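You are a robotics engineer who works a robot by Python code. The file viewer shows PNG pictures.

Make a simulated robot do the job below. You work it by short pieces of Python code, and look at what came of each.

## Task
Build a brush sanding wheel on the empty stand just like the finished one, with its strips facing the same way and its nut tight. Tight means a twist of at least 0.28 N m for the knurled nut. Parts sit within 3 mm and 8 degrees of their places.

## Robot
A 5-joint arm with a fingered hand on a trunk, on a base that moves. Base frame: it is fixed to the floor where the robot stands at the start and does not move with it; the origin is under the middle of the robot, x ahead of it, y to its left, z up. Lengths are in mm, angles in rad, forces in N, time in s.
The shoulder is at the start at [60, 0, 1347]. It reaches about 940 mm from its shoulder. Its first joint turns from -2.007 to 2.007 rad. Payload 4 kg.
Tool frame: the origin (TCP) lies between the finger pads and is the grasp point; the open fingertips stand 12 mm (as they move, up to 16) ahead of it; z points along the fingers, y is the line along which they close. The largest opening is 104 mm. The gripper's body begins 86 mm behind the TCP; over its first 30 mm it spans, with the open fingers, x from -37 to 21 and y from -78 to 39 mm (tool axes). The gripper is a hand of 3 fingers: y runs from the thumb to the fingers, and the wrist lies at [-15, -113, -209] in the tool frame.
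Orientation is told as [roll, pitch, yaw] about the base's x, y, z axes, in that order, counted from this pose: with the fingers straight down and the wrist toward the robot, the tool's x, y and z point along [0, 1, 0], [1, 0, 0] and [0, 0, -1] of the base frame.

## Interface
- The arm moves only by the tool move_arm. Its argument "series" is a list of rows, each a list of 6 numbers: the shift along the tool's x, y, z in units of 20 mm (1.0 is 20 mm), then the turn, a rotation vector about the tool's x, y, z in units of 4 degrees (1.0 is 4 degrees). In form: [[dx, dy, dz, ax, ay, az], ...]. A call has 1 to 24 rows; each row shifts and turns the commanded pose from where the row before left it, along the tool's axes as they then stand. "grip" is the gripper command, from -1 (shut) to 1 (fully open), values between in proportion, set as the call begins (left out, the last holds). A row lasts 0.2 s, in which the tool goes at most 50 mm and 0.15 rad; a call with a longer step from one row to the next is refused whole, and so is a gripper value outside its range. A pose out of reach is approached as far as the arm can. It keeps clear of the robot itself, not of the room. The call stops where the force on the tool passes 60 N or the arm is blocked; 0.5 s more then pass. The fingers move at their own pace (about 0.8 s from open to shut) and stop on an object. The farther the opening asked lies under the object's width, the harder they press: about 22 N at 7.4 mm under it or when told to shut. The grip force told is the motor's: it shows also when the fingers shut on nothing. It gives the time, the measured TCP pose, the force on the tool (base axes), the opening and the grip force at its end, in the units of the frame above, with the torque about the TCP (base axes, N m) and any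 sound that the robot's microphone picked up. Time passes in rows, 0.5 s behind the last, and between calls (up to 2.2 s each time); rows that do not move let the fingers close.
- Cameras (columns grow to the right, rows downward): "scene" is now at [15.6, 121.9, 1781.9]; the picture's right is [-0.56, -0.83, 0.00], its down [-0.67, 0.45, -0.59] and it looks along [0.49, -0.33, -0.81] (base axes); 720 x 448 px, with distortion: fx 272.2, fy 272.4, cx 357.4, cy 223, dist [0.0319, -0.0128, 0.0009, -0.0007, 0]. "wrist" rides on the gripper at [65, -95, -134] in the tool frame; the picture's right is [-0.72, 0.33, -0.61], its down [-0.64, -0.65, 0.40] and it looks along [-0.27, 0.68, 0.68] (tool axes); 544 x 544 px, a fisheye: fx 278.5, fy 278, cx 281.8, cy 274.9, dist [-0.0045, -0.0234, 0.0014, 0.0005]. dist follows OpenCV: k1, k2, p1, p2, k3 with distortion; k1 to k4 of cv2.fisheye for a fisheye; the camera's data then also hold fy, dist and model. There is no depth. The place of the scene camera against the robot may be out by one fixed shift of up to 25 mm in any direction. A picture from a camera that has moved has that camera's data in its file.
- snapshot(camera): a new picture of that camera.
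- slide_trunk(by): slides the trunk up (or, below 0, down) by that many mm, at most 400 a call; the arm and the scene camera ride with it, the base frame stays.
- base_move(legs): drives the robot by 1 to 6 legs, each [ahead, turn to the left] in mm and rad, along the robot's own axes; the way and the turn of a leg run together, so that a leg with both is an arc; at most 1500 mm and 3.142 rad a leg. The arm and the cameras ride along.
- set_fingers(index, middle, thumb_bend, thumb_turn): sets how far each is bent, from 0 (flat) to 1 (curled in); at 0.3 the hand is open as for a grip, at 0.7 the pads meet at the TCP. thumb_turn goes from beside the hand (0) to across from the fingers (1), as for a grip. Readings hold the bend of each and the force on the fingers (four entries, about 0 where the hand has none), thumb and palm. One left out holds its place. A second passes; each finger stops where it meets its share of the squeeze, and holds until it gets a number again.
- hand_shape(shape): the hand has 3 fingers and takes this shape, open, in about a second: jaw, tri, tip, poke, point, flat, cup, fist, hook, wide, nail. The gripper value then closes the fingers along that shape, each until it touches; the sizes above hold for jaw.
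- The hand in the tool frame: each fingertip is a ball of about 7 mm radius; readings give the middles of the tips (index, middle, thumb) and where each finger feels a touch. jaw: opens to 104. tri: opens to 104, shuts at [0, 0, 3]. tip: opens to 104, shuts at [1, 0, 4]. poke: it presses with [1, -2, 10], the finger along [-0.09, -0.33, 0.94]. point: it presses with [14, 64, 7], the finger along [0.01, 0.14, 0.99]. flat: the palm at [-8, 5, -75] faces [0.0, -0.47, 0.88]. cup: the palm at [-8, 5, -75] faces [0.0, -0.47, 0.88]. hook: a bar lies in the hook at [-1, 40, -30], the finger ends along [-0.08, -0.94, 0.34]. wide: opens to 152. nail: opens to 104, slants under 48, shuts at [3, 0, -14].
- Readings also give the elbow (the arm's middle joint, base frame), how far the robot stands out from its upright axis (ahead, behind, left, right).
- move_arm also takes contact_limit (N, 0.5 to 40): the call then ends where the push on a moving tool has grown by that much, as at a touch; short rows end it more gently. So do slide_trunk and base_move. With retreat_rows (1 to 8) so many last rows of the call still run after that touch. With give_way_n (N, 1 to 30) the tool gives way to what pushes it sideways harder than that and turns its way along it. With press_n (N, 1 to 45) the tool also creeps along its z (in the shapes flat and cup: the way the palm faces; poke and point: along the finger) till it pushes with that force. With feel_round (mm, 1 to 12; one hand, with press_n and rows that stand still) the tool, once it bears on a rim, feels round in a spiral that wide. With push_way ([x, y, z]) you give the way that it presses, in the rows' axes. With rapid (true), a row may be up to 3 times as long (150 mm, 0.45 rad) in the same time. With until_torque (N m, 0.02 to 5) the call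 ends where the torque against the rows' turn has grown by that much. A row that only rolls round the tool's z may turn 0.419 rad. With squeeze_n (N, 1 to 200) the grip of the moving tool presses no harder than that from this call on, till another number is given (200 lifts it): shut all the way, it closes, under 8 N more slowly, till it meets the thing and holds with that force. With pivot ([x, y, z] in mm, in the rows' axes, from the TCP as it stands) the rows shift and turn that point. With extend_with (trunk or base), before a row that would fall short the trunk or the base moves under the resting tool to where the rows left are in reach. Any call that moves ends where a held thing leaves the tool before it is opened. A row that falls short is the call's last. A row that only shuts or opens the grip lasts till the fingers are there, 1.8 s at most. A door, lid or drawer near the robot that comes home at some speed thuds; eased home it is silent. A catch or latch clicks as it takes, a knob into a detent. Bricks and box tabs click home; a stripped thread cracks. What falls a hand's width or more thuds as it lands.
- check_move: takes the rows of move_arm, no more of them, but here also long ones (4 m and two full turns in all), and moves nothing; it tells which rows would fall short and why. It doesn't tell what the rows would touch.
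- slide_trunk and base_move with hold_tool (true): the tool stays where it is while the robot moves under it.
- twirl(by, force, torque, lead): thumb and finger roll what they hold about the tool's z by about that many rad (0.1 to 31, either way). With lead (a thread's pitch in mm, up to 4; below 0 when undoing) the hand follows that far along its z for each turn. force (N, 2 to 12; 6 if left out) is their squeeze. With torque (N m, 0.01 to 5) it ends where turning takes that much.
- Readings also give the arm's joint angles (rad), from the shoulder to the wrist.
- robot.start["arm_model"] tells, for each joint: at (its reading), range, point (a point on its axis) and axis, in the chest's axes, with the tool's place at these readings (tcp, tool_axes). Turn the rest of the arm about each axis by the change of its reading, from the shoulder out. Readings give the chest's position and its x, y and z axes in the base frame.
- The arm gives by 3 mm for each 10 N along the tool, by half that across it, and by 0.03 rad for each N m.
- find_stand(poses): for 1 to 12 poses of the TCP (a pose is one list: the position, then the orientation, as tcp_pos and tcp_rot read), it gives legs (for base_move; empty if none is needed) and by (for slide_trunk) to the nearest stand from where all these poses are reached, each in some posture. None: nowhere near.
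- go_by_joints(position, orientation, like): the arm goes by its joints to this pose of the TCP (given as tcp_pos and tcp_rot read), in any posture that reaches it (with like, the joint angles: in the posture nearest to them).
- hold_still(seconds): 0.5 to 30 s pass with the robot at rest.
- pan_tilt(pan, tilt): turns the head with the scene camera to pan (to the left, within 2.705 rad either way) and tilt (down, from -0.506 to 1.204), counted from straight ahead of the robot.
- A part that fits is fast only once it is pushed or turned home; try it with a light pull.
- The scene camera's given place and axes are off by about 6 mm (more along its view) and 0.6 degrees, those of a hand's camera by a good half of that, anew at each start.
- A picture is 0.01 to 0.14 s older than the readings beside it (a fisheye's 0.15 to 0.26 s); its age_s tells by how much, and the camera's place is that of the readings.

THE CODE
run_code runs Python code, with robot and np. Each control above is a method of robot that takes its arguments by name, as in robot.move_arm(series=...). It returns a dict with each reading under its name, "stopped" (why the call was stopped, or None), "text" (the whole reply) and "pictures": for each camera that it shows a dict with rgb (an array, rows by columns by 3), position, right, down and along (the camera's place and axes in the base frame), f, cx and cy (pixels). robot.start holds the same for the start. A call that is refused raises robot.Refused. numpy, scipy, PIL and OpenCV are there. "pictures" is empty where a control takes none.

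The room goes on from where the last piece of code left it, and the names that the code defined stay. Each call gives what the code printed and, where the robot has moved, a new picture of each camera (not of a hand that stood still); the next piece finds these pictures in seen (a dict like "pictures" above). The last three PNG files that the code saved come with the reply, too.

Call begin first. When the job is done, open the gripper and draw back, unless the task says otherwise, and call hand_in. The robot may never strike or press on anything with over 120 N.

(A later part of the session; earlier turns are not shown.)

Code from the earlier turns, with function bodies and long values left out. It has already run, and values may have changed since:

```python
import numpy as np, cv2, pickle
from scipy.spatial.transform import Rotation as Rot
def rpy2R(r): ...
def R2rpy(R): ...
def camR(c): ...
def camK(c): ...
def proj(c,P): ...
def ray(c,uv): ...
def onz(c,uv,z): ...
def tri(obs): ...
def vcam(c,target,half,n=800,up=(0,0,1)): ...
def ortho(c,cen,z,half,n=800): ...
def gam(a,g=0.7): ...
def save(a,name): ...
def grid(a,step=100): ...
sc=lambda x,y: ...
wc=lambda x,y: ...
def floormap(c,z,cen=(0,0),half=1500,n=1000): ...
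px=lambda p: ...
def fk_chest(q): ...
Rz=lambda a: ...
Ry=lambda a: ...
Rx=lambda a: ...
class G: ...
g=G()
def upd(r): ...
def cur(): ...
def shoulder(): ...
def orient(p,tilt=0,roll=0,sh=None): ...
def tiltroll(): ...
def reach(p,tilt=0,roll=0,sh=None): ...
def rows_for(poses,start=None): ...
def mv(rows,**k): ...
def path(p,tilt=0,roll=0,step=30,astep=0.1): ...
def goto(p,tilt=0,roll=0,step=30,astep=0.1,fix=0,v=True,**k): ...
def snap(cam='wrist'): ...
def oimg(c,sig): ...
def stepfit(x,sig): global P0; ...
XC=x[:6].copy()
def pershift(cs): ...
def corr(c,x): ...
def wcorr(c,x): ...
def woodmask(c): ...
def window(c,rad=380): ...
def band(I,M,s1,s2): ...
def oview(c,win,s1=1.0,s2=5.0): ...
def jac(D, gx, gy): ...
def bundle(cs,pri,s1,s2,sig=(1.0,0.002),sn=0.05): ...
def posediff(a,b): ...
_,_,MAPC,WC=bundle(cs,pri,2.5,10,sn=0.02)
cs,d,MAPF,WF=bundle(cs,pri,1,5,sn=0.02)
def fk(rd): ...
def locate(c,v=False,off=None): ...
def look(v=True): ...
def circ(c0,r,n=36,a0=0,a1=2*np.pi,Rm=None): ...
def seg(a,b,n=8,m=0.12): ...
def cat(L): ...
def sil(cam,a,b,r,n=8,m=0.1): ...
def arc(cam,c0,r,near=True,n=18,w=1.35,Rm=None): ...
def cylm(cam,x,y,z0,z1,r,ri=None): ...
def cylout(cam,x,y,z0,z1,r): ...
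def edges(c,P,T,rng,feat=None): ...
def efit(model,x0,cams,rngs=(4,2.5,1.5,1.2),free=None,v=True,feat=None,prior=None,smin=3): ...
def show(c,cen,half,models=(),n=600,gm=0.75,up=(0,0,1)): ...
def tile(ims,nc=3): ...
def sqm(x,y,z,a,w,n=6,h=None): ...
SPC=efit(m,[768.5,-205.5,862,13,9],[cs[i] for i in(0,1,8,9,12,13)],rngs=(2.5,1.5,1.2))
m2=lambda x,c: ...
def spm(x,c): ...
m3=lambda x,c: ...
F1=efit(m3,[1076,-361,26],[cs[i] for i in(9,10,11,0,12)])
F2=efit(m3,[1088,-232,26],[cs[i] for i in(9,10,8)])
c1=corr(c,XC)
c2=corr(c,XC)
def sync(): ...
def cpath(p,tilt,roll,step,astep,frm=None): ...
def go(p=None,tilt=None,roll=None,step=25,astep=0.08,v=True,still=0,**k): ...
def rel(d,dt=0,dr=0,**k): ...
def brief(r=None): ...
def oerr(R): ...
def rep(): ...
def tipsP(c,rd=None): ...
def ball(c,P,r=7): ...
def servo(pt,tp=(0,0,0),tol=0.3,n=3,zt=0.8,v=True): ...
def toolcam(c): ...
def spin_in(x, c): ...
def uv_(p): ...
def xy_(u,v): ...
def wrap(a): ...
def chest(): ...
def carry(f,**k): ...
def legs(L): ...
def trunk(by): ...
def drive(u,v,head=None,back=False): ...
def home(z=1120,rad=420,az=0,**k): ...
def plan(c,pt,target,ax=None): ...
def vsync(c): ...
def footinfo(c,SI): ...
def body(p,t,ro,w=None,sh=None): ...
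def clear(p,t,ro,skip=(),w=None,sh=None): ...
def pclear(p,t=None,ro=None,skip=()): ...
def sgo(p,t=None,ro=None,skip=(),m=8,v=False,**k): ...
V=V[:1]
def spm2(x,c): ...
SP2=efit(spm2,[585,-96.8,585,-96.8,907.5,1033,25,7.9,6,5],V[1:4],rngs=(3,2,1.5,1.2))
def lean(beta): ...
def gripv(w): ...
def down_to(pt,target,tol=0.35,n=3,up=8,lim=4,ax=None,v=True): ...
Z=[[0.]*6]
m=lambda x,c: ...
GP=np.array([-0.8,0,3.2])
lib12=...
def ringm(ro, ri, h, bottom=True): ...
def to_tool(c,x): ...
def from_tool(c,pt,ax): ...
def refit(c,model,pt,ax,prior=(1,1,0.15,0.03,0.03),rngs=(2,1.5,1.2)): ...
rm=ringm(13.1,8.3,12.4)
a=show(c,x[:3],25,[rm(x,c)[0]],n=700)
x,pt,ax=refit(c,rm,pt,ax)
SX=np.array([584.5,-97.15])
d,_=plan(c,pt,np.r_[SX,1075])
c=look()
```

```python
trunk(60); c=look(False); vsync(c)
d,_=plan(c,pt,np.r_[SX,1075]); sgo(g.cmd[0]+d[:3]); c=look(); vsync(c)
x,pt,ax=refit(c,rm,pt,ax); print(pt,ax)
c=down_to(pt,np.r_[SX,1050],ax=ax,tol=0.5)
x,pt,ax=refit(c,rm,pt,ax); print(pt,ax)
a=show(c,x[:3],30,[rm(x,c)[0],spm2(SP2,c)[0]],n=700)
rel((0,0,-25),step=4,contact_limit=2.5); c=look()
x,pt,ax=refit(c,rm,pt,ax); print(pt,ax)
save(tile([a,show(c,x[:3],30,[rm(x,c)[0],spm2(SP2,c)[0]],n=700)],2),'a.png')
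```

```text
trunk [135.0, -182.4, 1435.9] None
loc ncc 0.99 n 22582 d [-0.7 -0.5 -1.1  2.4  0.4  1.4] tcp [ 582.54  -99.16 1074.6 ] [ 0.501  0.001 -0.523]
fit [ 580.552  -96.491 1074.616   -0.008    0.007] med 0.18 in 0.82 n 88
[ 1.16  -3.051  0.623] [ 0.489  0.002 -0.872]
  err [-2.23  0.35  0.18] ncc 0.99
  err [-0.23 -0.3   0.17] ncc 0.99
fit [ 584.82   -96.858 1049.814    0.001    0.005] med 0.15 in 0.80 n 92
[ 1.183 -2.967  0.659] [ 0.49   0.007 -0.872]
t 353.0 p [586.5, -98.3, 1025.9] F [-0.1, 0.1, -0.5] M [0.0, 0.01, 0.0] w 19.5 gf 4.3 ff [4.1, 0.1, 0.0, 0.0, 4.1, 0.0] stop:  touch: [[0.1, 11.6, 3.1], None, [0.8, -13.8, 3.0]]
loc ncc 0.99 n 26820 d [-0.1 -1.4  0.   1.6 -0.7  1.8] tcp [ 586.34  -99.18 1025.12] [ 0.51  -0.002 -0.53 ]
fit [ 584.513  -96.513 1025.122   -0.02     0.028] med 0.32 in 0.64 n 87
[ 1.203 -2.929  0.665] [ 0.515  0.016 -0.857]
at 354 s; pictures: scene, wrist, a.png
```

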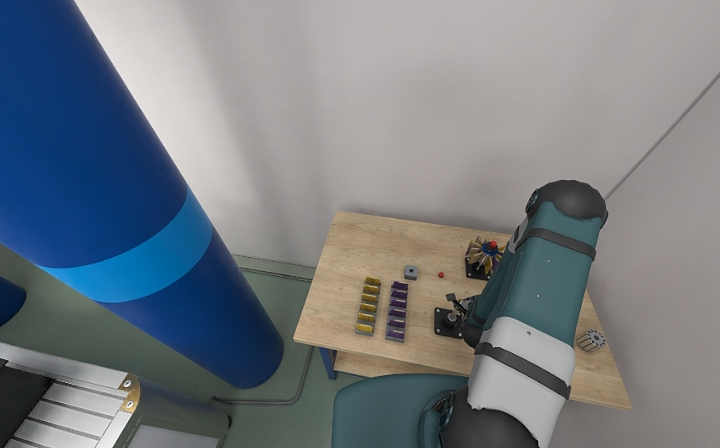

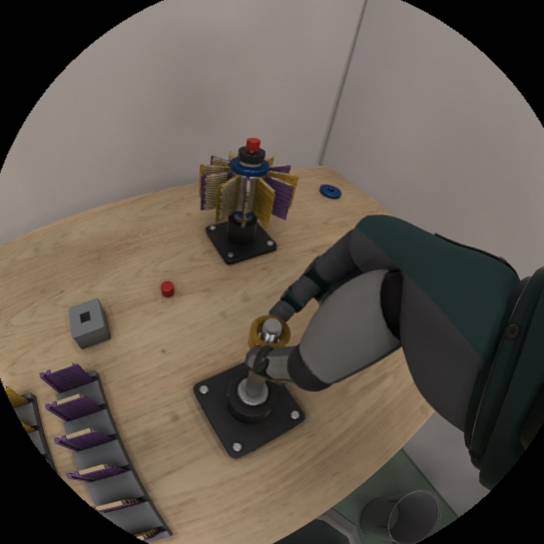

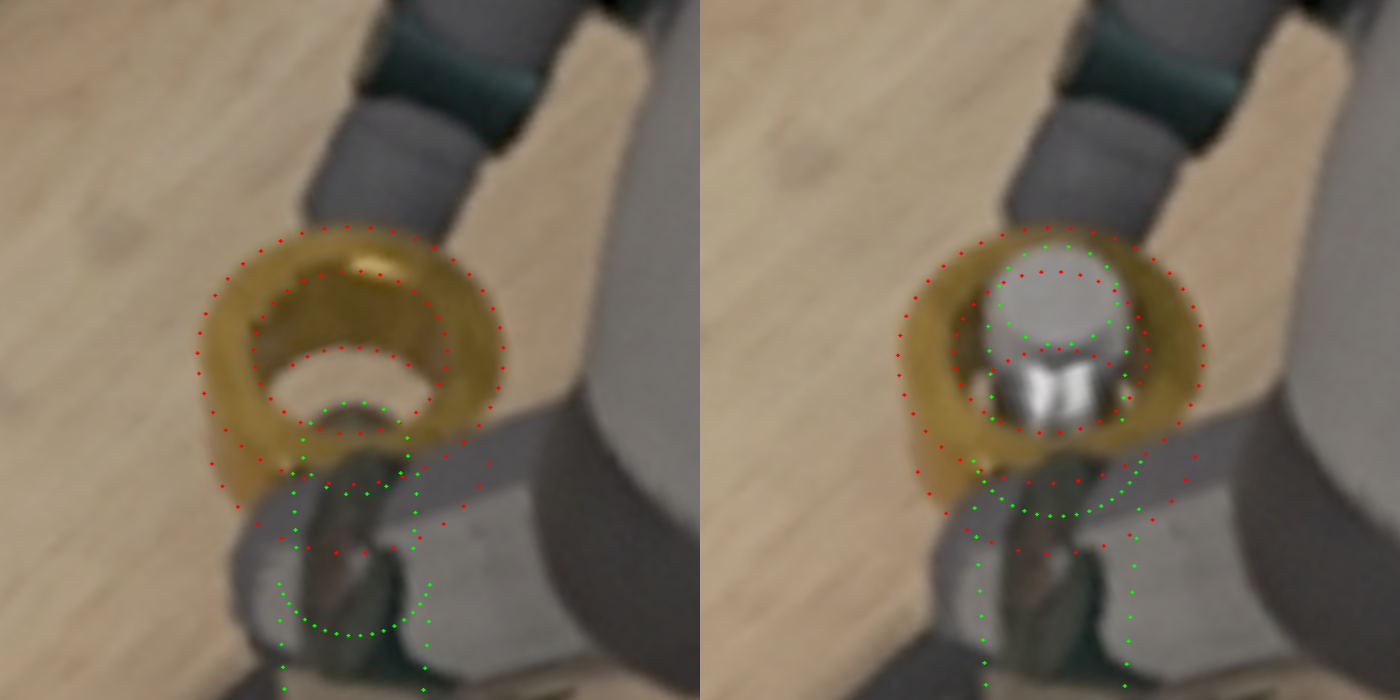

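```python
def lower(pt,xy,zs,lim=2.5,step=4,gain=0.8):
    c=g.c
    for z in zs:
        q=c['vt'][0]+c['vt'][1]@pt; e=np.r_[gain*(xy-q[:2]),z-q[2]]
        r=rel(e,step=step,contact_limit=lim,v=False,still=2); c=look(False); q=c['vt'][0]+c['vt'][1]@pt
        print('  at',q.round(2),'F',g.r['contact_force'],'w',g.r['gripper_width'],g.r['finger forces'])
        if r['stopped']: break
    return c
pt=np.array([1.18,-2.97,0.66])
c=lower(pt,SX,[1023,1012,995,975])
x=from_tool(c,pt,ax)
save(show(c,x[:3]+[0,0,20],70,[rm(x,c)[0],spm2(SP2,c)[0]],n=800),'a.png')
```

```text
at [ 584.62  -96.56 1022.92] F [0.3, 0.0, 0.5] w 19.5 [4.2, 0.0, 0.0, 0.0, 4.1, 0.0]
  at [ 584.88  -97.23 1011.46] F [0.2, -1.0, -0.1] w 20.3 [4.6, 0.1, 0.0, 0.0, 4.3, 0.0]
  at [584.73 -97.32 995.4 ] F [-0.2, 0.2, -0.1] w 20.4 [4.8, 0.0, 0.0, 0.1, 4.3, 0.1]
  at [584.78 -97.06 974.22] F [1.1, -0.1, -0.5] w 19.8 [4.6, 0.0, 0.0, 0.0, 4.1, 0.0]
at 361 s; pictures: scene, wrist, a.png
```

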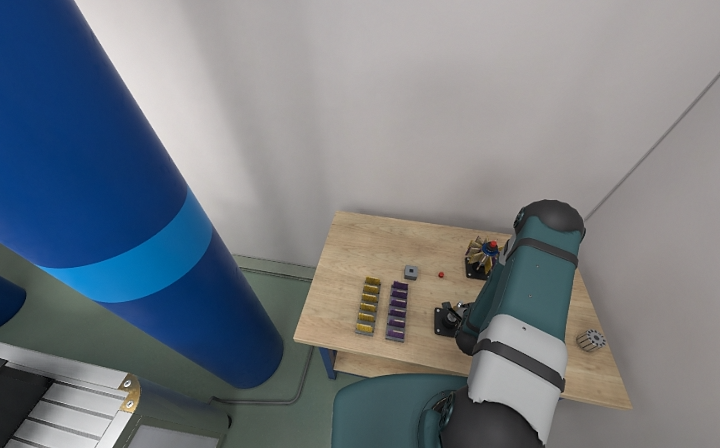

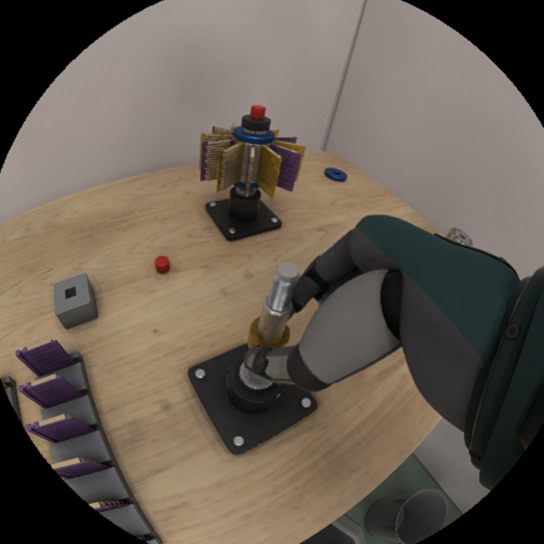

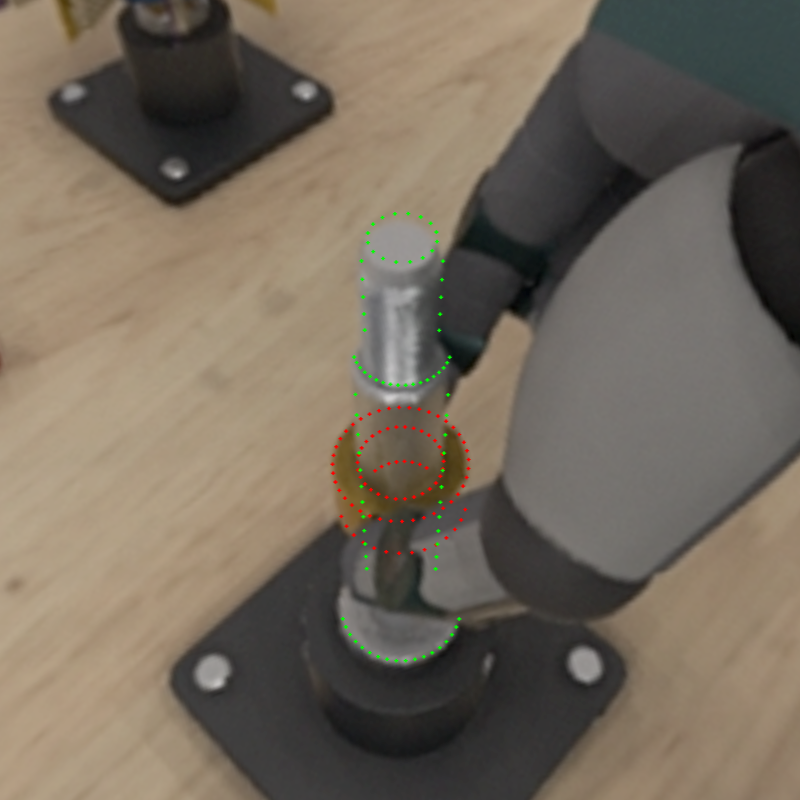

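```python
c=lower(pt,SX,[950,928]); c=lower(pt,SX,[918],step=1.5,lim=2)
mv(Z*4,grip=gripv(50)); brief()
def away(dz,side=0,**k):
    R=orient(*g.cmd); xh=R[:,0].copy(); xh[2]=0; xh/=np.linalg.norm(xh); return rel(-side*xh+[0,0,dz],**k)
away(15,35,v=False,contact_limit=5); c=look()
x=efit(rm,[584.5,-97.1,920.5,0,0],[c],free=[2],rngs=(2.5,1.5,1.2))
save(show(c,(584.5,-97.1,920),40,[rm(x,c)[0]],n=800),'a.png')
```

```text
at [584.53 -96.82 949.91] F [0.5, 0.9, 0.3] w 17.9 [4.6, 0.0, 0.0, 0.0, 3.4, 0.0]
  at [584.64 -97.28 928.08] F [0.5, -0.5, 0.0] w 17.9 [4.3, 0.1, 0.1, 0.0, 3.8, 0.1]
t 368.2 p [586.8, -98.5, 920.5] F [0.2, 0.4, 0.1] M [-0.01, 0.01, -0.01] w 20.5 gf 4.8 ff [5.2, 0.0, 0.0, 0.1, 4.9, 0.0] stop: stopped in row 8: the force on the tool changed by as much as was aske touch: [[-0.2, 11.1, 4.2], None, [0.1, -14.8, 3.3]]
  at [585.46 -96.91 919.9 ] F [0.0, 0.8, -0.5] w 21.8 [4.5, 0.0, 0.0, 0.1, 4.1, 0.0]
t 370.4 p [586.8, -98.5, 920.4] F [0.0, -0.3, -0.3] M [-0.01, 0.02, 0.05] w 50.3 gf 0.0 ff [0.0, 0.0, 0.0, 0.0, 0.0, 0.0] stop:  mean force: [0.26, 0.07, -0.09]
loc ncc 0.98 n 27692 d [-0.1 -0.5 -1.1  0.4  0.2  0.2] tcp [ 568.94 -130.37  934.97] [ 0.513  0.002 -0.615]
fit [584.5   -97.1   920.437   0.      0.   ] med 0.39 in 0.62 n 69
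at 373 s; pictures: scene, wrist, a.png
```

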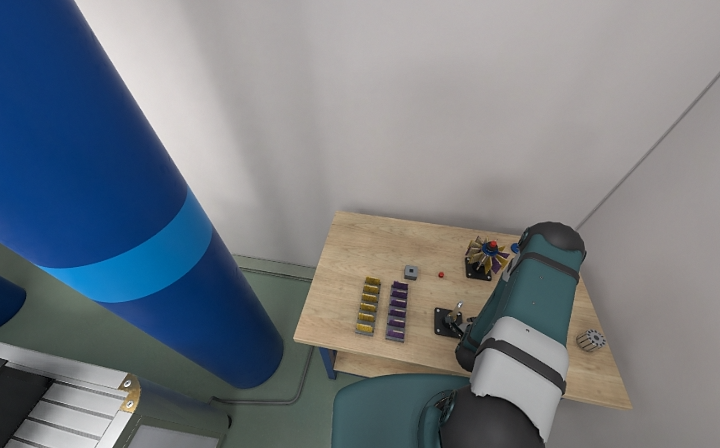

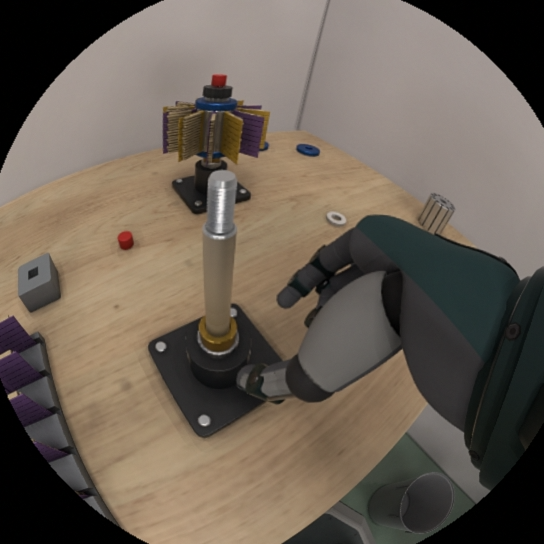

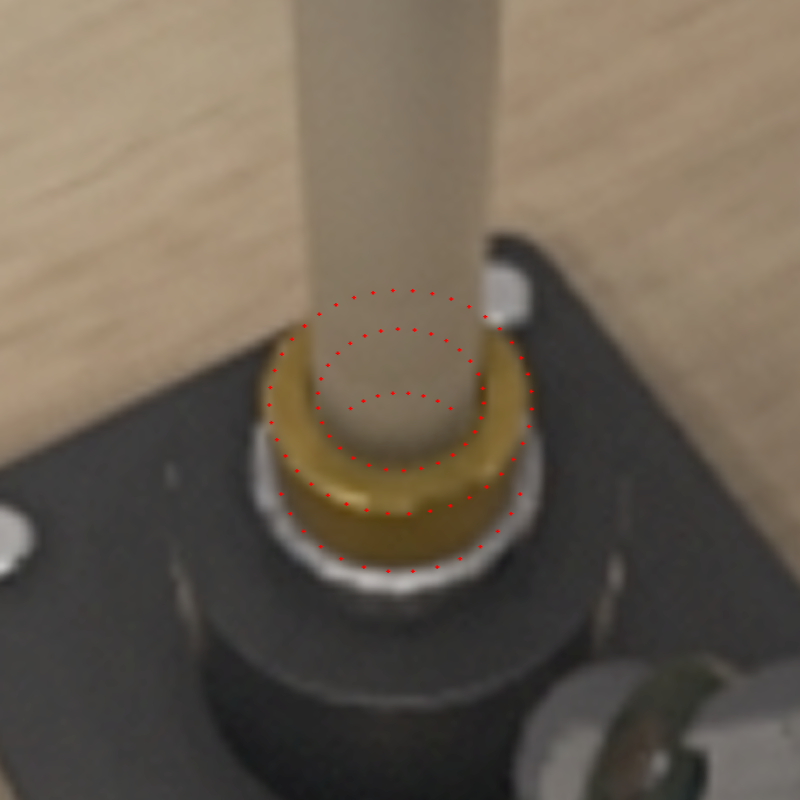

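```python
away(0,25,v=False); rel((0,0,130),v=False); brief()
for F,n in ((F1,'F1'),(F2,'F2')):
  for bc in [(53,-219),(80,-240),(100,-255)]:
    cen=xy_(*bc); dd=F[:2]-cen; sh0=cen+60*dd/np.linalg.norm(dd)
    for b in (0.3,0.5,0.7,0.9,-0.5):
        t,ro=lean(b); o=[]
        for zs in (1090,1150):
            sh=np.r_[sh0,zs]; p=np.array([F[0],F[1],861]); cl=clear(p,t,ro,w=75,sh=sh); o.append('%d: r %.0f cl %.0f %s-%s'%(zs,reach(p,t,ro,sh)[0],*cl))
        print(n,bc,b,o)
```

```text
t 375.2 p [555.6, -149.9, 1064.6] F [0.3, 0.3, -0.4] M [-0.02, -0.03, -0.01] w 50.3 gf 0.0 ff [0.0, 0.1, 0.1, 0.0, 0.1, 0.0] stop: 
F1 (53, -219) 0.3 ['1090: r 765 cl 46 palm-table', '1150: r 770 cl 46 palm-table']
F1 (53, -219) 0.5 ['1090: r 742 cl 40 palm-table', '1150: r 749 cl 40 palm-table']
F1 (53, -219) 0.7 ['1090: r 720 cl 31 palm-table', '1150: r 729 cl 31 palm-table']
F1 (53, -219) 0.9 ['1090: r 702 cl 21 palm-table', '1150: r 714 cl 21 palm-table']
F1 (53, -219) -0.5 ['1090: r 756 cl 45 palm-table', '1150: r 762 cl 45 palm-table']
F1 (80, -240) 0.3 ['1090: r 731 cl 46 palm-table', '1150: r 736 cl 46 palm-table']
F1 (80, -240) 0.5 ['1090: r 708 cl 40 palm-table', '1150: r 715 cl 40 palm-table']
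F1 (80, -240) 0.7 ['1090: r 686 cl 31 palm-table', '1150: r 696 cl 31 palm-table']
F1 (80, -240) 0.9 ['1090: r 669 cl 21 palm-table', '1150: r 681 cl 21 palm-table']
F1 (80, -240) -0.5 ['1090: r 722 cl 45 palm-table', '1150: r 728 cl 45 palm-table']
F1 (100, -255) 0.3 ['1090: r 706 cl 46 palm-table', '1150: r 711 cl 46 palm-table']
F1 (100, -255) 0.5 ['1090: r 684 cl 40 palm-table', '1150: r 691 cl 40 palm-table']
F1 (100, -255) 0.7 ['1090: r 661 cl 31 palm-table', '1150: r 671 cl 31 palm-table']
F1 (100, -255) 0.9 ['1090: r 644 cl 21 palm-table', '1150: r 657 cl 21 palm-table']
F1 (100, -255) -0.5 ['1090: r 697 cl 45 palm-table', '1150: r 703 cl 45 palm-table']
F2 (53, -219) 0.3 ['1090: r 761 cl 28 fore-model', '1150: r 766 cl 32 fore-model']
F2 (53, -219) 0.5 ['1090: r 738 cl 17 fore-model', '1150: r 745 cl 20 fore-model']
F2 (53, -219) 0.7 ['1090: r 716 cl 4 fore-model', '1150: r 725 cl 5 fore-model']
F2 (53, -219) 0.9 ['1090: r 698 cl 1 fore-model', '1150: r 710 cl 1 fore-model']
F2 (53, -219) -0.5 ['1090: r 752 cl -12 cam-model', '1150: r 758 cl -12 cam-model']
F2 (80, -240) 0.3 ['1090: r 727 cl 29 fore-model', '1150: r 733 cl 33 fore-model']
F2 (80, -240) 0.5 ['1090: r 705 cl 18 fore-model', '1150: r 712 cl 21 fore-model']
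F2 (80, -240) 0.7 ['1090: r 683 cl 8 fore-model', '1150: r 692 cl 8 fore-model']
F2 (80, -240) 0.9 ['1090: r 665 cl 2 fore-model', '1150: r 678 cl 2 fore-model']
F2 (80, -240) -0.5 ['1090: r 719 cl -11 cam-model', '1150: r 725 cl -11 cam-model']
F2 (100, -255) 0.3 ['1090: r 703 cl 29 fore-model', '1150: r 708 cl 34 fore-model']
F2 (100, -255) 0.5 ['1090: r 681 cl 25 fore-model', '1150: r 688 cl 25 fore-model']
F2 (100, -255) 0.7 ['1090: r 659 cl 10 fore-model', '1150: r 669 cl 10 fore-model']
F2 (100, -255) 0.9 ['1090: r 641 cl 3 fore-model', '1150: r 654 cl 3 fore-model']
F2 (100, -255) -0.5 ['1090: r 695 cl -11 cam-model', '1150: r 701 cl -11 cam-model']
at 375 s; pictures: scene, wrist
```

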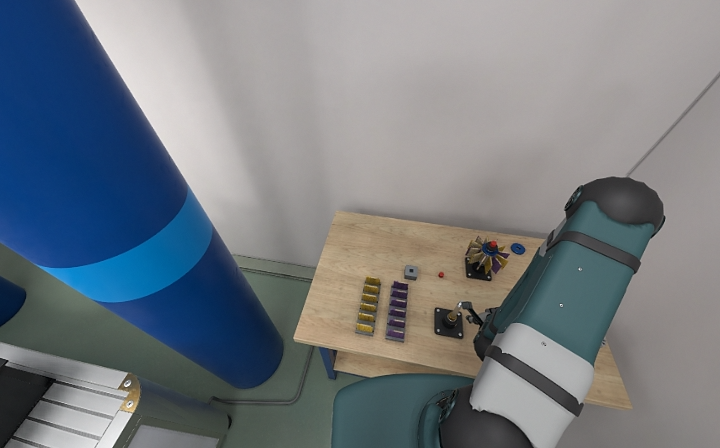

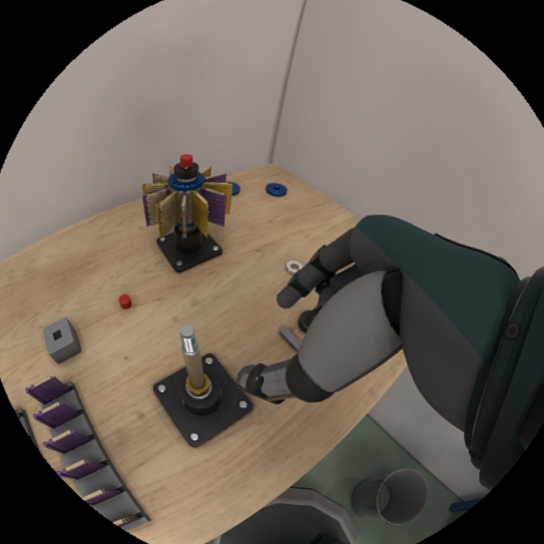

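```python
c=look(False)
bm=lambda x,c:circ(x[:3],x[3],48)
BV=[c,cs[6],cs[7],c1,c2,cs[11],cs[2],V[0],V[3]]
BIN=efit(bm,[165,-654,257,112],BV,rngs=(5,3,2,1.5)); print(uv_(BIN),BIN)
save(tile([show(k,BIN[:3],200,[bm(BIN,k)[0]],n=450,gm=0.6) for k in BV[:8]],4),'a.png')
```

```text
fit [ 159.689 -652.945  254.338  115.15 ] med 0.28 in 0.65 n 266
[-100.544 -664.626] [ 159.689 -652.945  254.338  115.15 ]
at 376 s; pictures: scene, wrist, a.png
```

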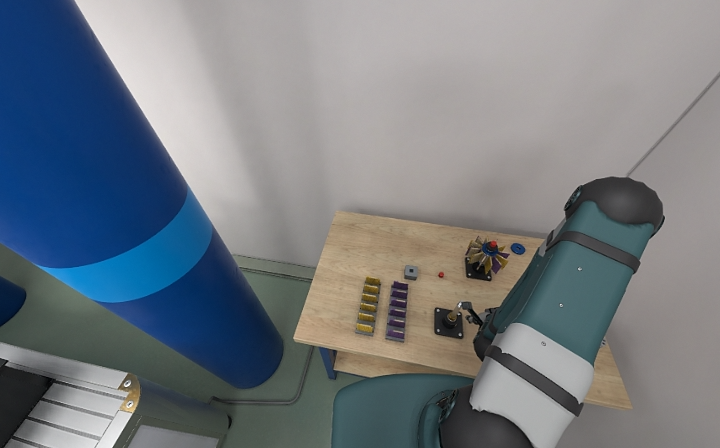

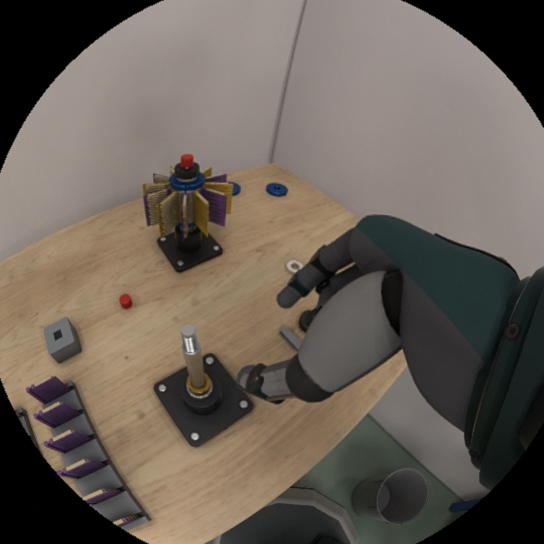

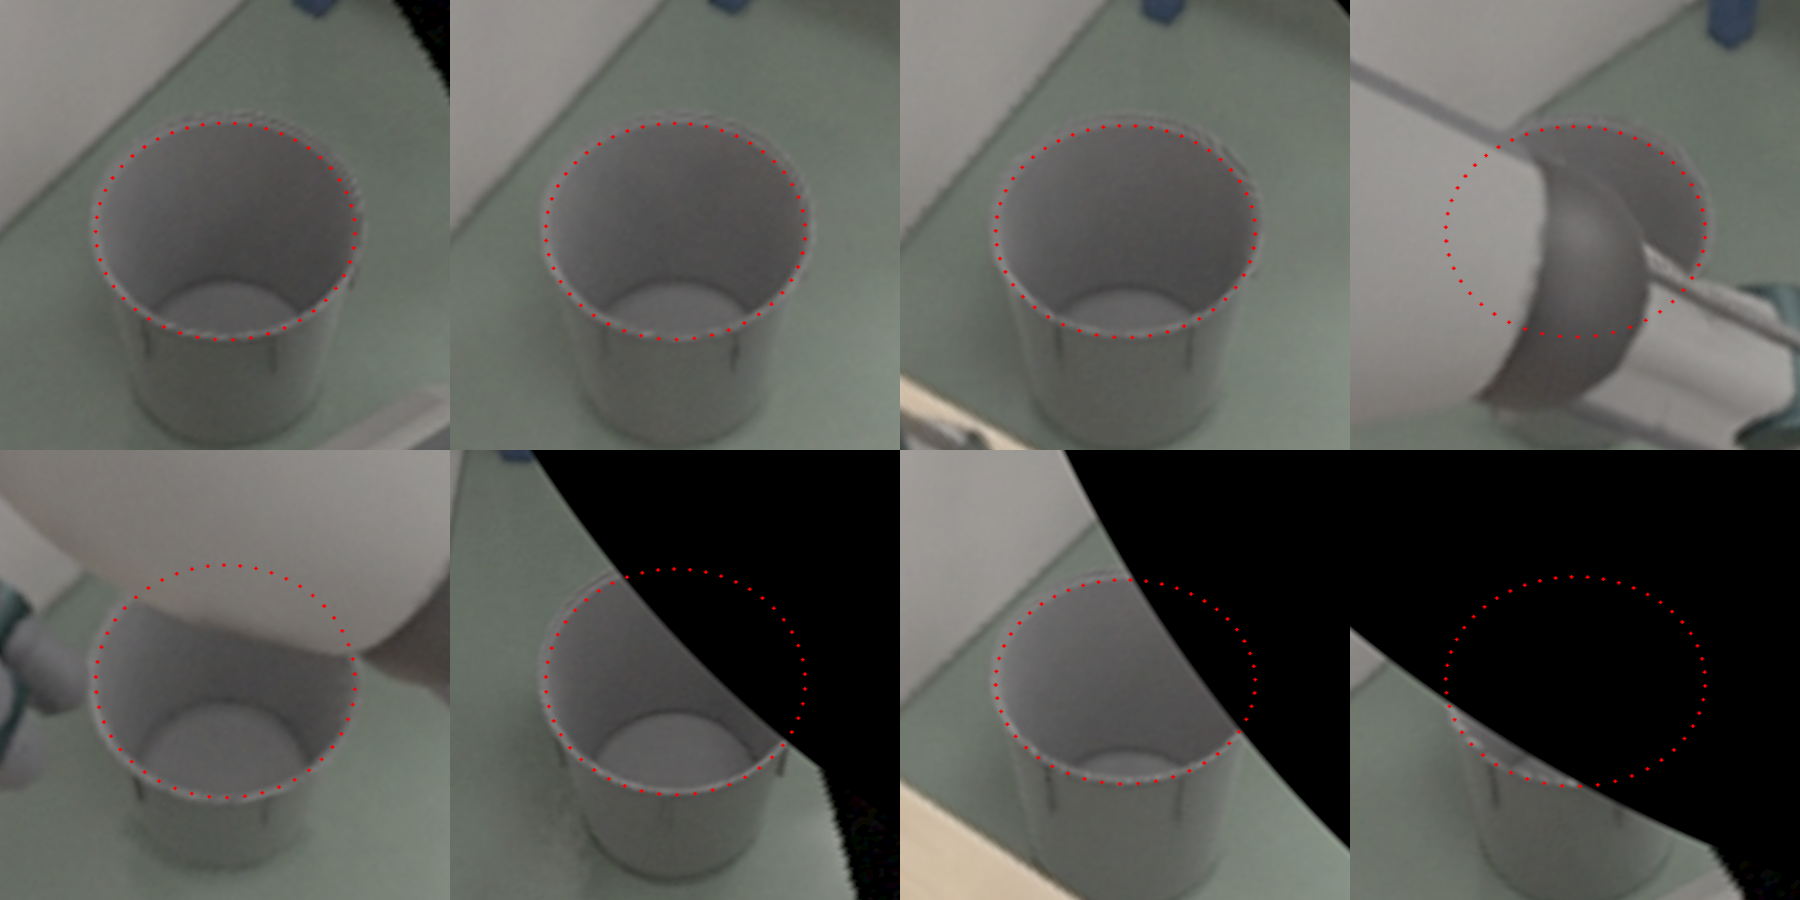

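```python
rel((0,0,30),v=False); vsync(look(False))
sgo((620,-60,1100))
drive(98,-252)
brief(); sync(); print(g.cmd, uv_(g.cmd[0]))
robot.pan_tilt(pan=0.05,tilt=0.7);
```

```text
Traceback (most recent call last):
  File "code46", line 2, in <module>
    rel((0,0,30),v=False); vsync(look(False))
    ~~~^^^^^^^^^^^^^^^^^^
AssertionError: ('reach', (np.float64(263.81032629469894), np.float64(205.79537488848416), np.float64(-165.05802596124727), np.float64(698.0655092461351)))
at 376 s; pictures: none, as the robot has not moved
```

```python
vsync(look(False))
sgo((620,-160,1085)); sgo((640,-80,1100))
drive(98,-252)
brief(); sync(); print(g.cmd, uv_(g.cmd[0]))
robot.pan_tilt(pan=0.05,tilt=0.7);
```

```text
base [  57.  -219.1] head -0.624 sh [ 104.  -255.3] stop None
base [  96.4 -251.5] head -0.63 sh [ 144.7 -286.5] stop None
t 382.7 p [607.6, -489.5, 1100.8] F [0.0, 0.6, 0.3] M [0.0, 0.0, 0.01] w 50.3 gf 0.0 ff [0.1, 0.1, 0.0, 0.0, 0.1, 0.0] stop: 
[array([ 607.6, -489.5, 1100.8]), np.float64(0.1538862778409319), 0.752] [ 375.873 -683.745]
at 384 s; pictures: scene, wrist
```

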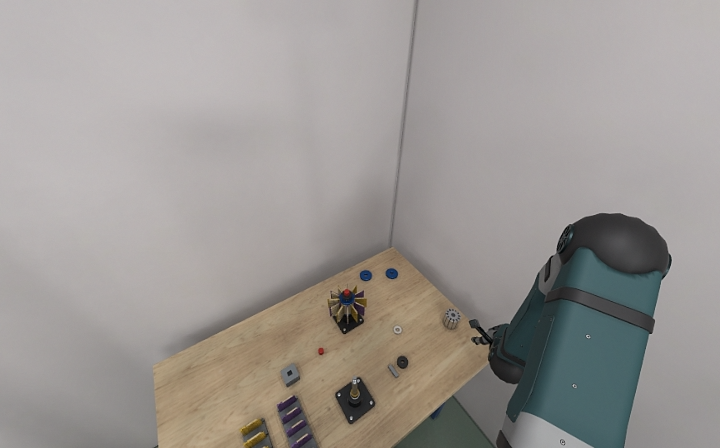

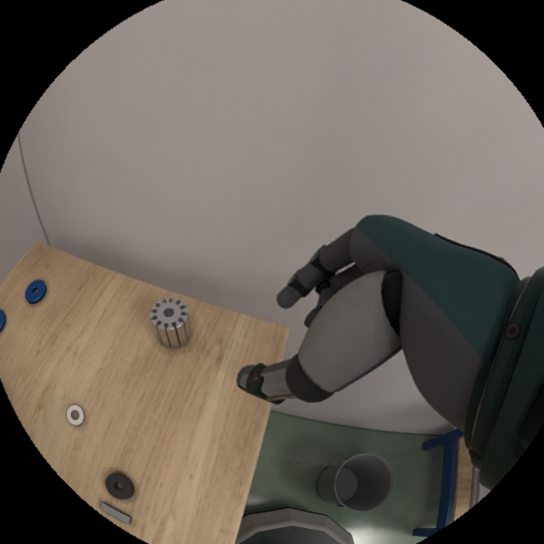

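```python
t,ro=lean(0.52)
sgo((850,-330,1100),t,ro); sgo((850,-330,1270)); trunk(-170); sync(); sgo((850,-330,1270)); trunk(-170); sync(); brief()
print(shoulder(),reach((F1[0],F1[1],861),t,ro),reach((F2[0],F2[1],861),t,ro))
VF=[]
for p in [(900,-360,1060),(980,-360,1000),(1020,-340,960),(1050,-362,920)]:
    sgo(p,t,ro); VF.append(look())
save(tile([c['rgb'] for c in VF],2),'a.png')
```

```text
trunk [186.4, -195.5, 1267.7] None
trunk [185.7, -195.9, 1097.4] None
t 395.7 p [847.9, -329.7, 1097.6] F [0.1, 0.0, 0.2] M [-0.01, 0.0, 0.03] w 50.3 gf 0.1 ff [0.0, 0.1, 0.0, 0.0, 0.0, 0.1] stop: 
[ 244.002 -210.078 1097.394] (np.float64(686.0146688140326), np.float64(683.1783787360149), np.float64(-62.3171618068161), np.float64(698.0655092461351)) (np.float64(684.1009470402072), np.float64(681.2566895713036), np.float64(-62.3171618068161), np.float64(698.0655092461351))
loc ncc 0.98 n 25718 d [ 1.  -2.   1.6  0.5 -1.9 -0.2] tcp [ 903.84 -362.32 1064.6 ] [ 0.521 -0.006 -0.857]
loc ncc 0.98 n 25048 d [ 2.6 -2.3  0.5  0.3  0.6  2.2] tcp [ 984.98 -363.51 1002.12] [ 0.522 -0.003 -0.83 ]
loc ncc 0.98 n 21383 d [ 2.7 -1.6  0.9  0.  -0.4  3.4] tcp [1026.27 -341.7   962.35] [ 0.525 -0.004 -0.792]
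loc ncc 0.98 n 16308 d [ 3.9 -3.6 -0.1  1.2 -1.   3.1] tcp [1056.68 -364.47  921.77] [ 0.519 -0.003 -0.808]
at 402 s; pictures: scene, wrist, a.png
```

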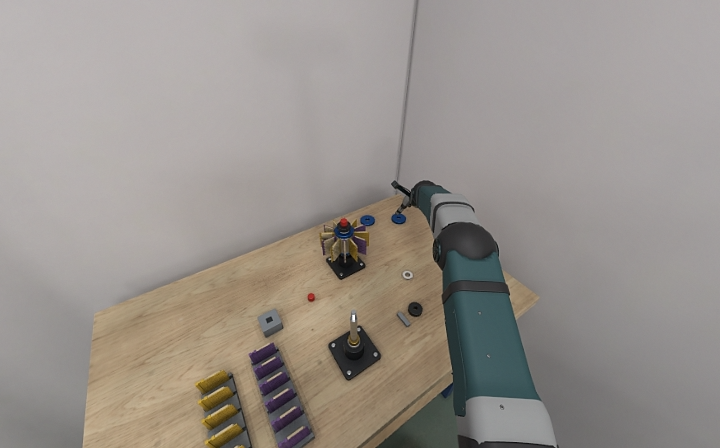

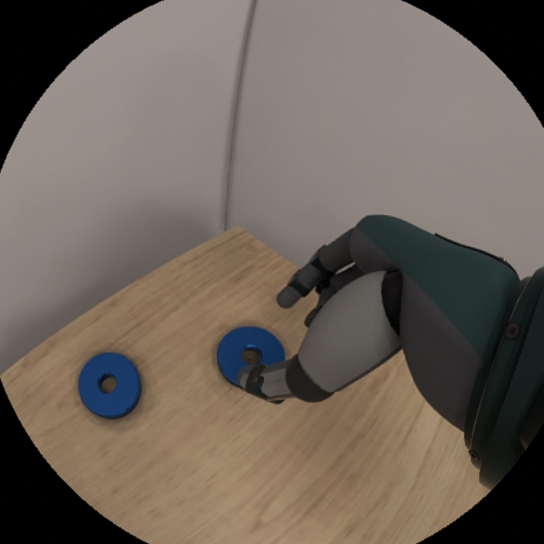

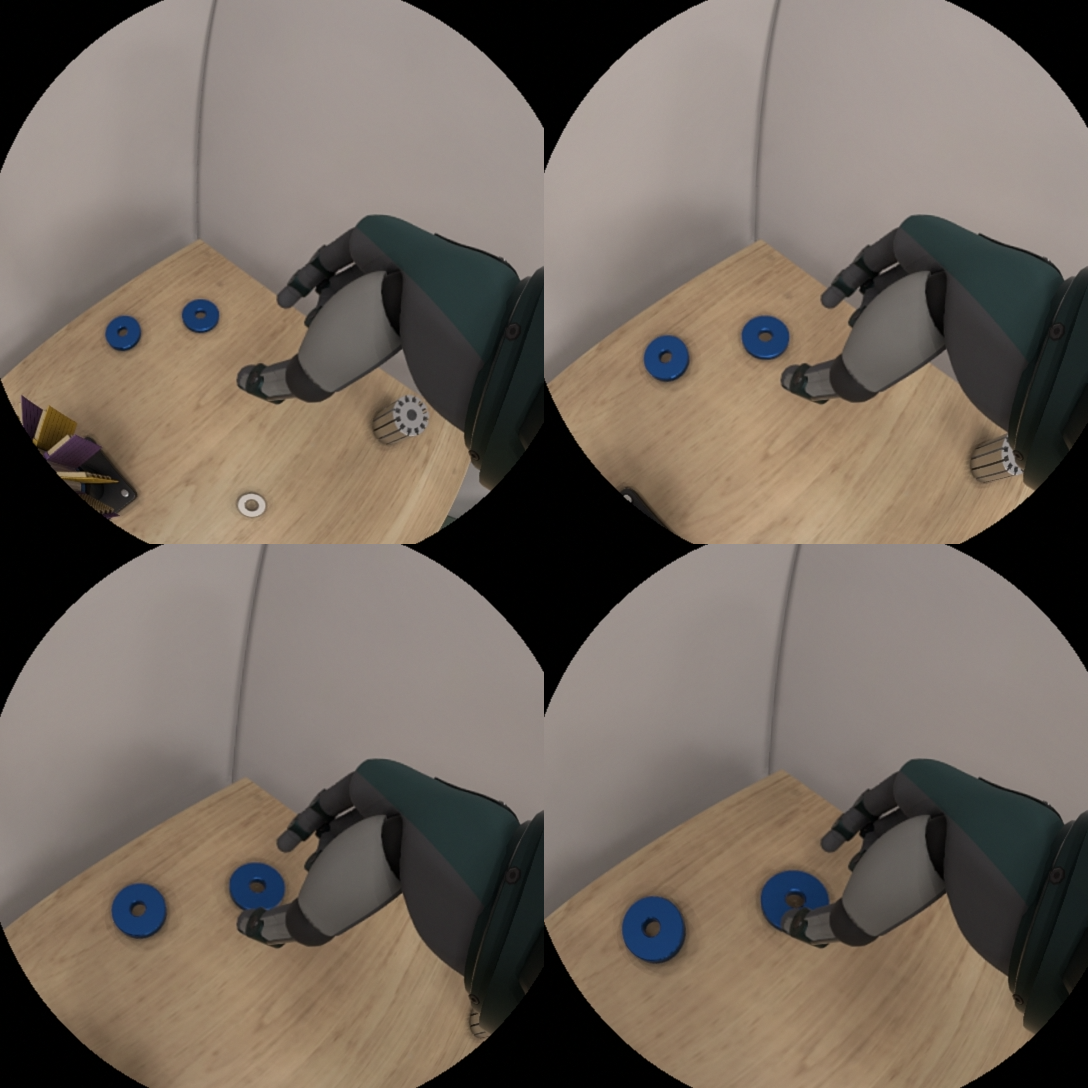

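```python
def addmap(c):
    win=window(c)
    for M_,W_,s1,s2 in [(MAPC,WC,2.5,10),(MAPF,WF,1,5)]:
        I,w,D=oview(c,win,s1,s2); w=w*(W_[win]<1.5)
        M_[win]=(M_[win]*W_[win]+I*w)/(W_[win]+w+1e-6); W_[win]+=w
for i in range(len(VF)):
    VF[i]=locate(g.log[-len(VF)+i] if False else dict(VF[i],**{k:v for k,v in corr(VF[i],-XC).items() if k in('position','right','down','along')}),True); addmap(VF[i])
fm=lambda x,c:ringm(x[3],x[4],x[2]-850)([x[0],x[1],x[2],0,0],c)
F1=efit(fm,[1073.4,-361.7,859,28.8,8.5],VF[:3],rngs=(3,2,1.5,1.2)); F2=efit(fm,[1084.8,-235.7,859,28.8,8.5],VF,rngs=(3,2,1.5,1.2))
save(tile([show(VF[2],F1[:3],40,[fm(F1,VF[2])[0]],gm=0.55),show(VF[3],F2[:3],40,[fm(F2,VF[3])[0]],gm=0.55)],2),'a.png')
```

```text
loc ncc 0.98 n 25721 d [ 0.  -0.1  0.   0.2  0.1 -0. ] tcp [ 903.87 -362.37 1064.6 ] [ 0.521 -0.006 -0.857]
loc ncc 0.98 n 34229 d [-0.2  0.1  0.  -0.2 -0.6 -0.1] tcp [ 984.87 -363.5  1002.22] [ 0.522 -0.004 -0.83 ]
loc ncc 0.99 n 36812 d [ 0.   0.2 -0.1 -0.6  0.2 -0.1] tcp [1026.28 -341.61  962.3 ] [ 0.524 -0.004 -0.792]
loc ncc 0.99 n 33320 d [-0.   0.1 -0.1 -0.3  0.  -0.1] tcp [1056.64 -364.43  921.75] [ 0.519 -0.003 -0.808]
fit [1072.644 -361.472  856.102   29.322    8.166] med 0.18 in 0.86 n 272
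fit [1083.88  -235.161  856.869   29.406    8.343] med 0.19 in 0.89 n 368
at 402 s; pictures: a.png
```

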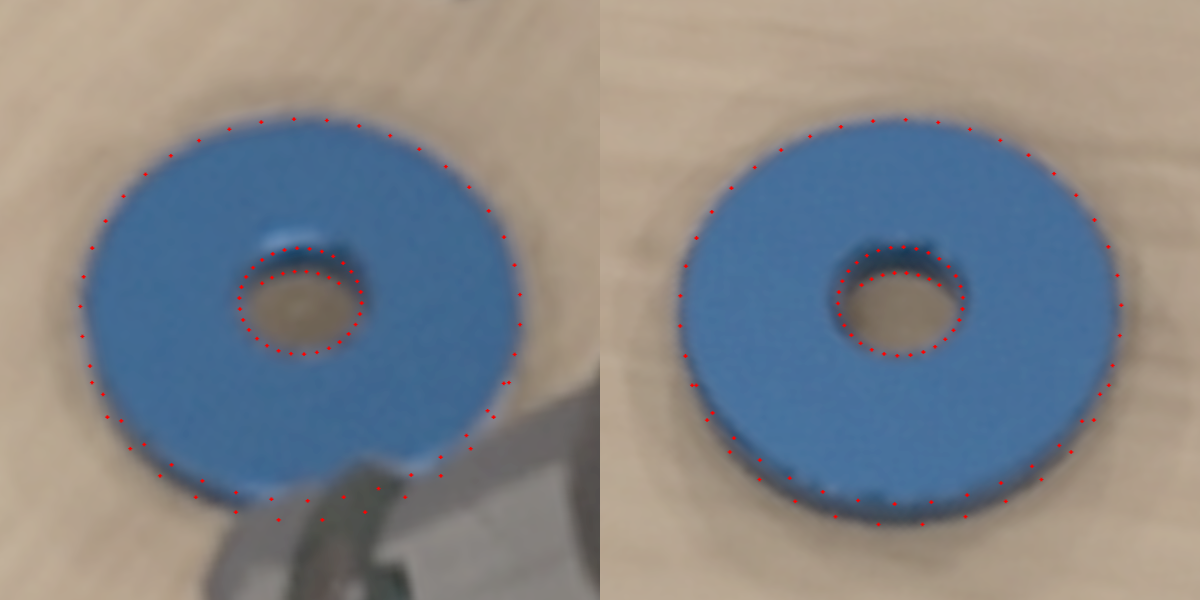

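```python
mv(Z*4,grip=gripv(78)); c=look(False); vsync(c)
t,ro=lean(0.52)
d,_=plan(c,GP,(F2[0],F2[1],915)); print(pclear(g.cmd[0]+d[:3],t,ro)); sgo(g.cmd[0]+d[:3],t,ro,step=15); c=look(); vsync(c); addmap(c)
print(pclear(g.cmd[0]-[0,0,58]))
save(gam(robot.snapshot(camera='scene')['pictures']['scene']['rgb'][130:300,280:500].repeat(4,0).repeat(4,1)),'b.png')
c=down_to(GP,(F2[0],F2[1],868),n=2,tol=0.6)
brief(); print(g.r['joint angles'])
save(show(c,F2[:3],60,[fm(F2,c)[0]]+[ball(c,P) for P in tipsP(c)],n=800),'a.png')
```

```text
((np.float64(65.1138874413282), 'hand', 'model'), np.float64(667.2249957875824), np.float64(679.8006698712322))
loc ncc 0.98 n 26511 d [ 4.2 -1.3 -0.3 -0.1 -0.4  2.2] tcp [1083.93 -235.12  918.21] [ 0.523  0.002 -0.656]
((np.float64(23.716216832980578), 'fore', 'model'), np.float64(680.4581613099056), np.float64(683.2163114746121))
  err [ 0.14 -0.99 -0.73] ncc 0.98
  err [-0.    0.04  0.35] ncc 0.98
t 412.7 p [1077.6, -236.2, 870.6] F [0.4, 0.8, 0.7] M [-0.01, 0.01, 0.0] w 78.9 gf 0.0 ff [0.0, 0.1, 0.0, 0.1, 0.0, 0.0] stop:  mean force: [-0.01, -0.08, 0.28]
[-0.164, 1.285, 0.0, 0.712, 0.0, 0.34, 0.764]
at 413 s; pictures: scene, wrist, b.png, a.png
```

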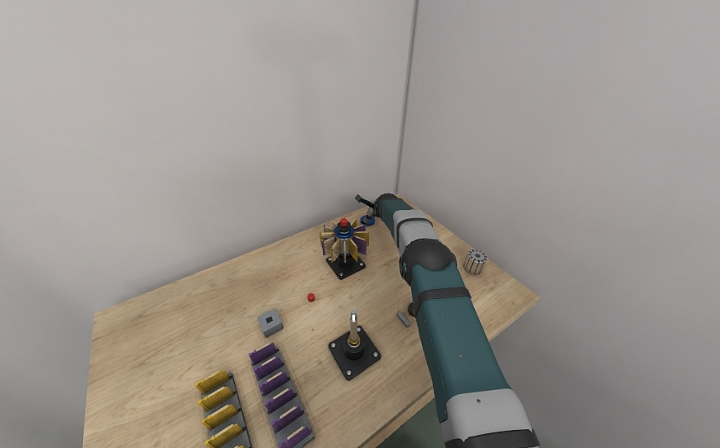

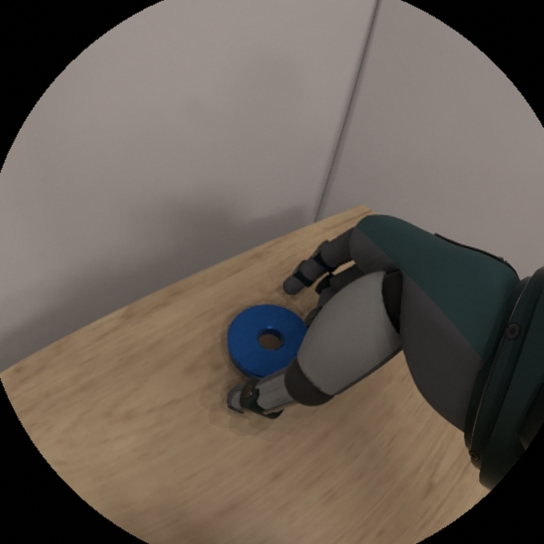

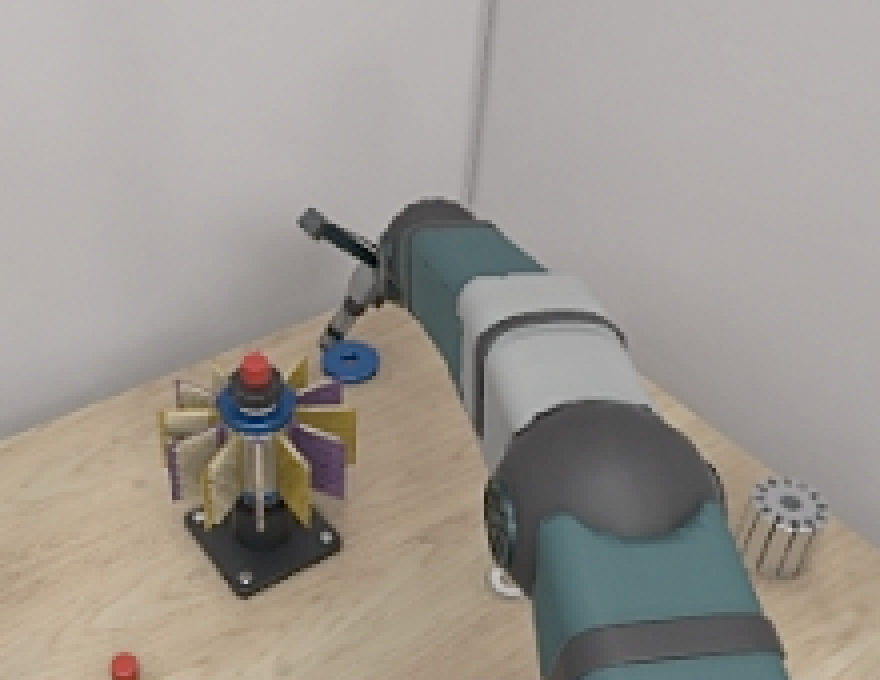

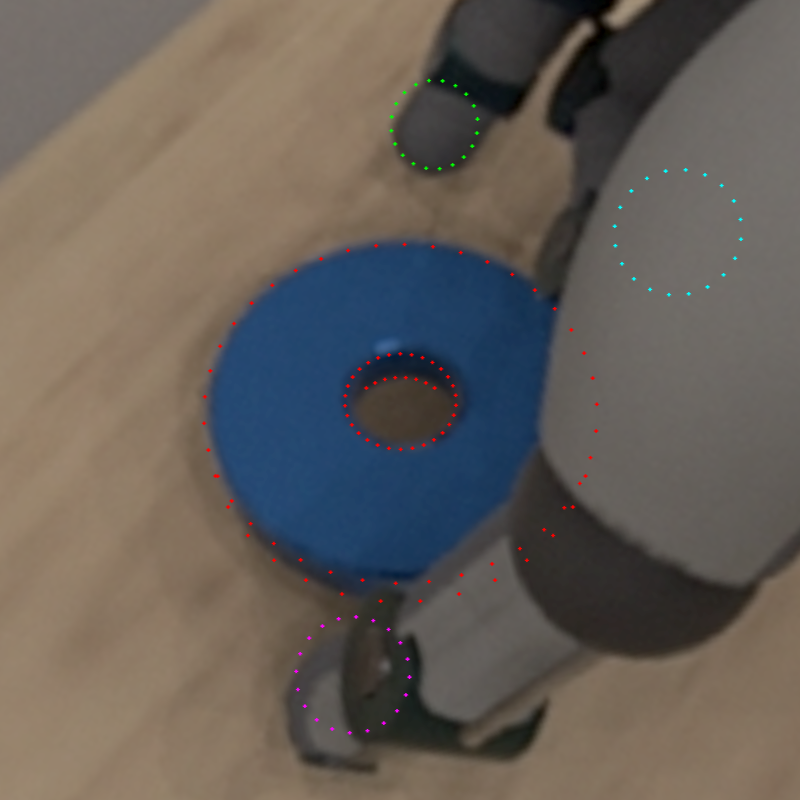

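```python
x=efit(fm,F2,[c],free=[0,1],rngs=(2,1.5,1.2))
e=np.r_[x[:2],0]-(c['vt'][0]+c['vt'][1]@GP); e[2]=0; print(e)
rel(e+[0,0,-13],step=1.5,contact_limit=1.5); c=look(); print(c['vt'][0]+c['vt'][1]@GP)
mv(Z*4,grip=gripv(64)); brief()
mv(Z*8,grip=-1,squeeze_n=14); brief(); print(g.r['fingertips'])
c=look(); cg=c
frm=ringm(29.4,8.3,6.8)
x=efit(frm,[x[0],x[1],856.8,0,0],[c],free=[0,1],rngs=(4,2.5,1.5,1.2)); pt,ax=to_tool(c,x); print(pt,ax)
save(show(c,x[:3],50,[frm(x,c)[0]],n=800),'a.png')
```

```text
fit [1083.983 -235.908  856.869   29.406    8.343] med 0.18 in 0.84 n 77
[ 0.101 -0.71   0.   ]
t 414.9 p [1077.8, -235.5, 861.6] F [0.9, 0.4, 0.2] M [0.02, 0.02, -0.01] w 78.9 gf 0.0 ff [0.0, 0.1, 0.0, 0.1, 0.5, 0.1] stop: stopped in row 8: the force on the tool changed by as much as was aske touch: [None, None, [-5.3, -51.9, 11.1]]
loc ncc 0.98 n 22638 d [ 4.  -0.8 -0.1  0.2  0.   2.5] tcp [1082.95 -236.12  861.97] [ 0.523  0.002 -0.658]
[1083.498 -235.396  858.8  ]
t 416.9 p [1078.7, -236.0, 862.9] F [0.0, -0.1, 1.9] M [-0.02, -0.03, 0.02] w 56.2 gf 0.5 ff [2.0, 0.0, 0.1, 0.1, 1.6, 0.0] stop:  mean force: [-0.16, -0.05, 1.04] touch: [[-3.3, 32.6, 9.1], None, [-1.8, -34.8, 7.4]]
t 418.9 p [1078.5, -236.2, 862.5] F [-0.8, -0.1, 1.3] M [0.05, 0.03, 0.04] w 50.7 gf 14.3 ff [14.1, 0.0, 0.1, 0.0, 15.2, 0.0] stop:  mean force: [-0.37, 0.08, 1.71] touch: [[0.2, 28.0, 3.6], None, [0.1, -30.7, 3.6]]
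[[1.0, 32.2, 3.9], [-8.6, -2.9, -59.4], [0.0, -35.2, 2.9]]
loc ncc 0.98 n 23580 d [ 4.  -0.7 -0.1  0.2 -0.1  2.5] tcp [1082.77 -236.15  862.42] [ 0.522  0.002 -0.657]
fit [1081.583 -234.354  856.8      0.       0.   ] med 0.27 in 0.76 n 80
[-2.2   -2.026  5.227] [ 0.499 -0.002 -0.867]
at 419 s; pictures: scene, wrist, a.png
```

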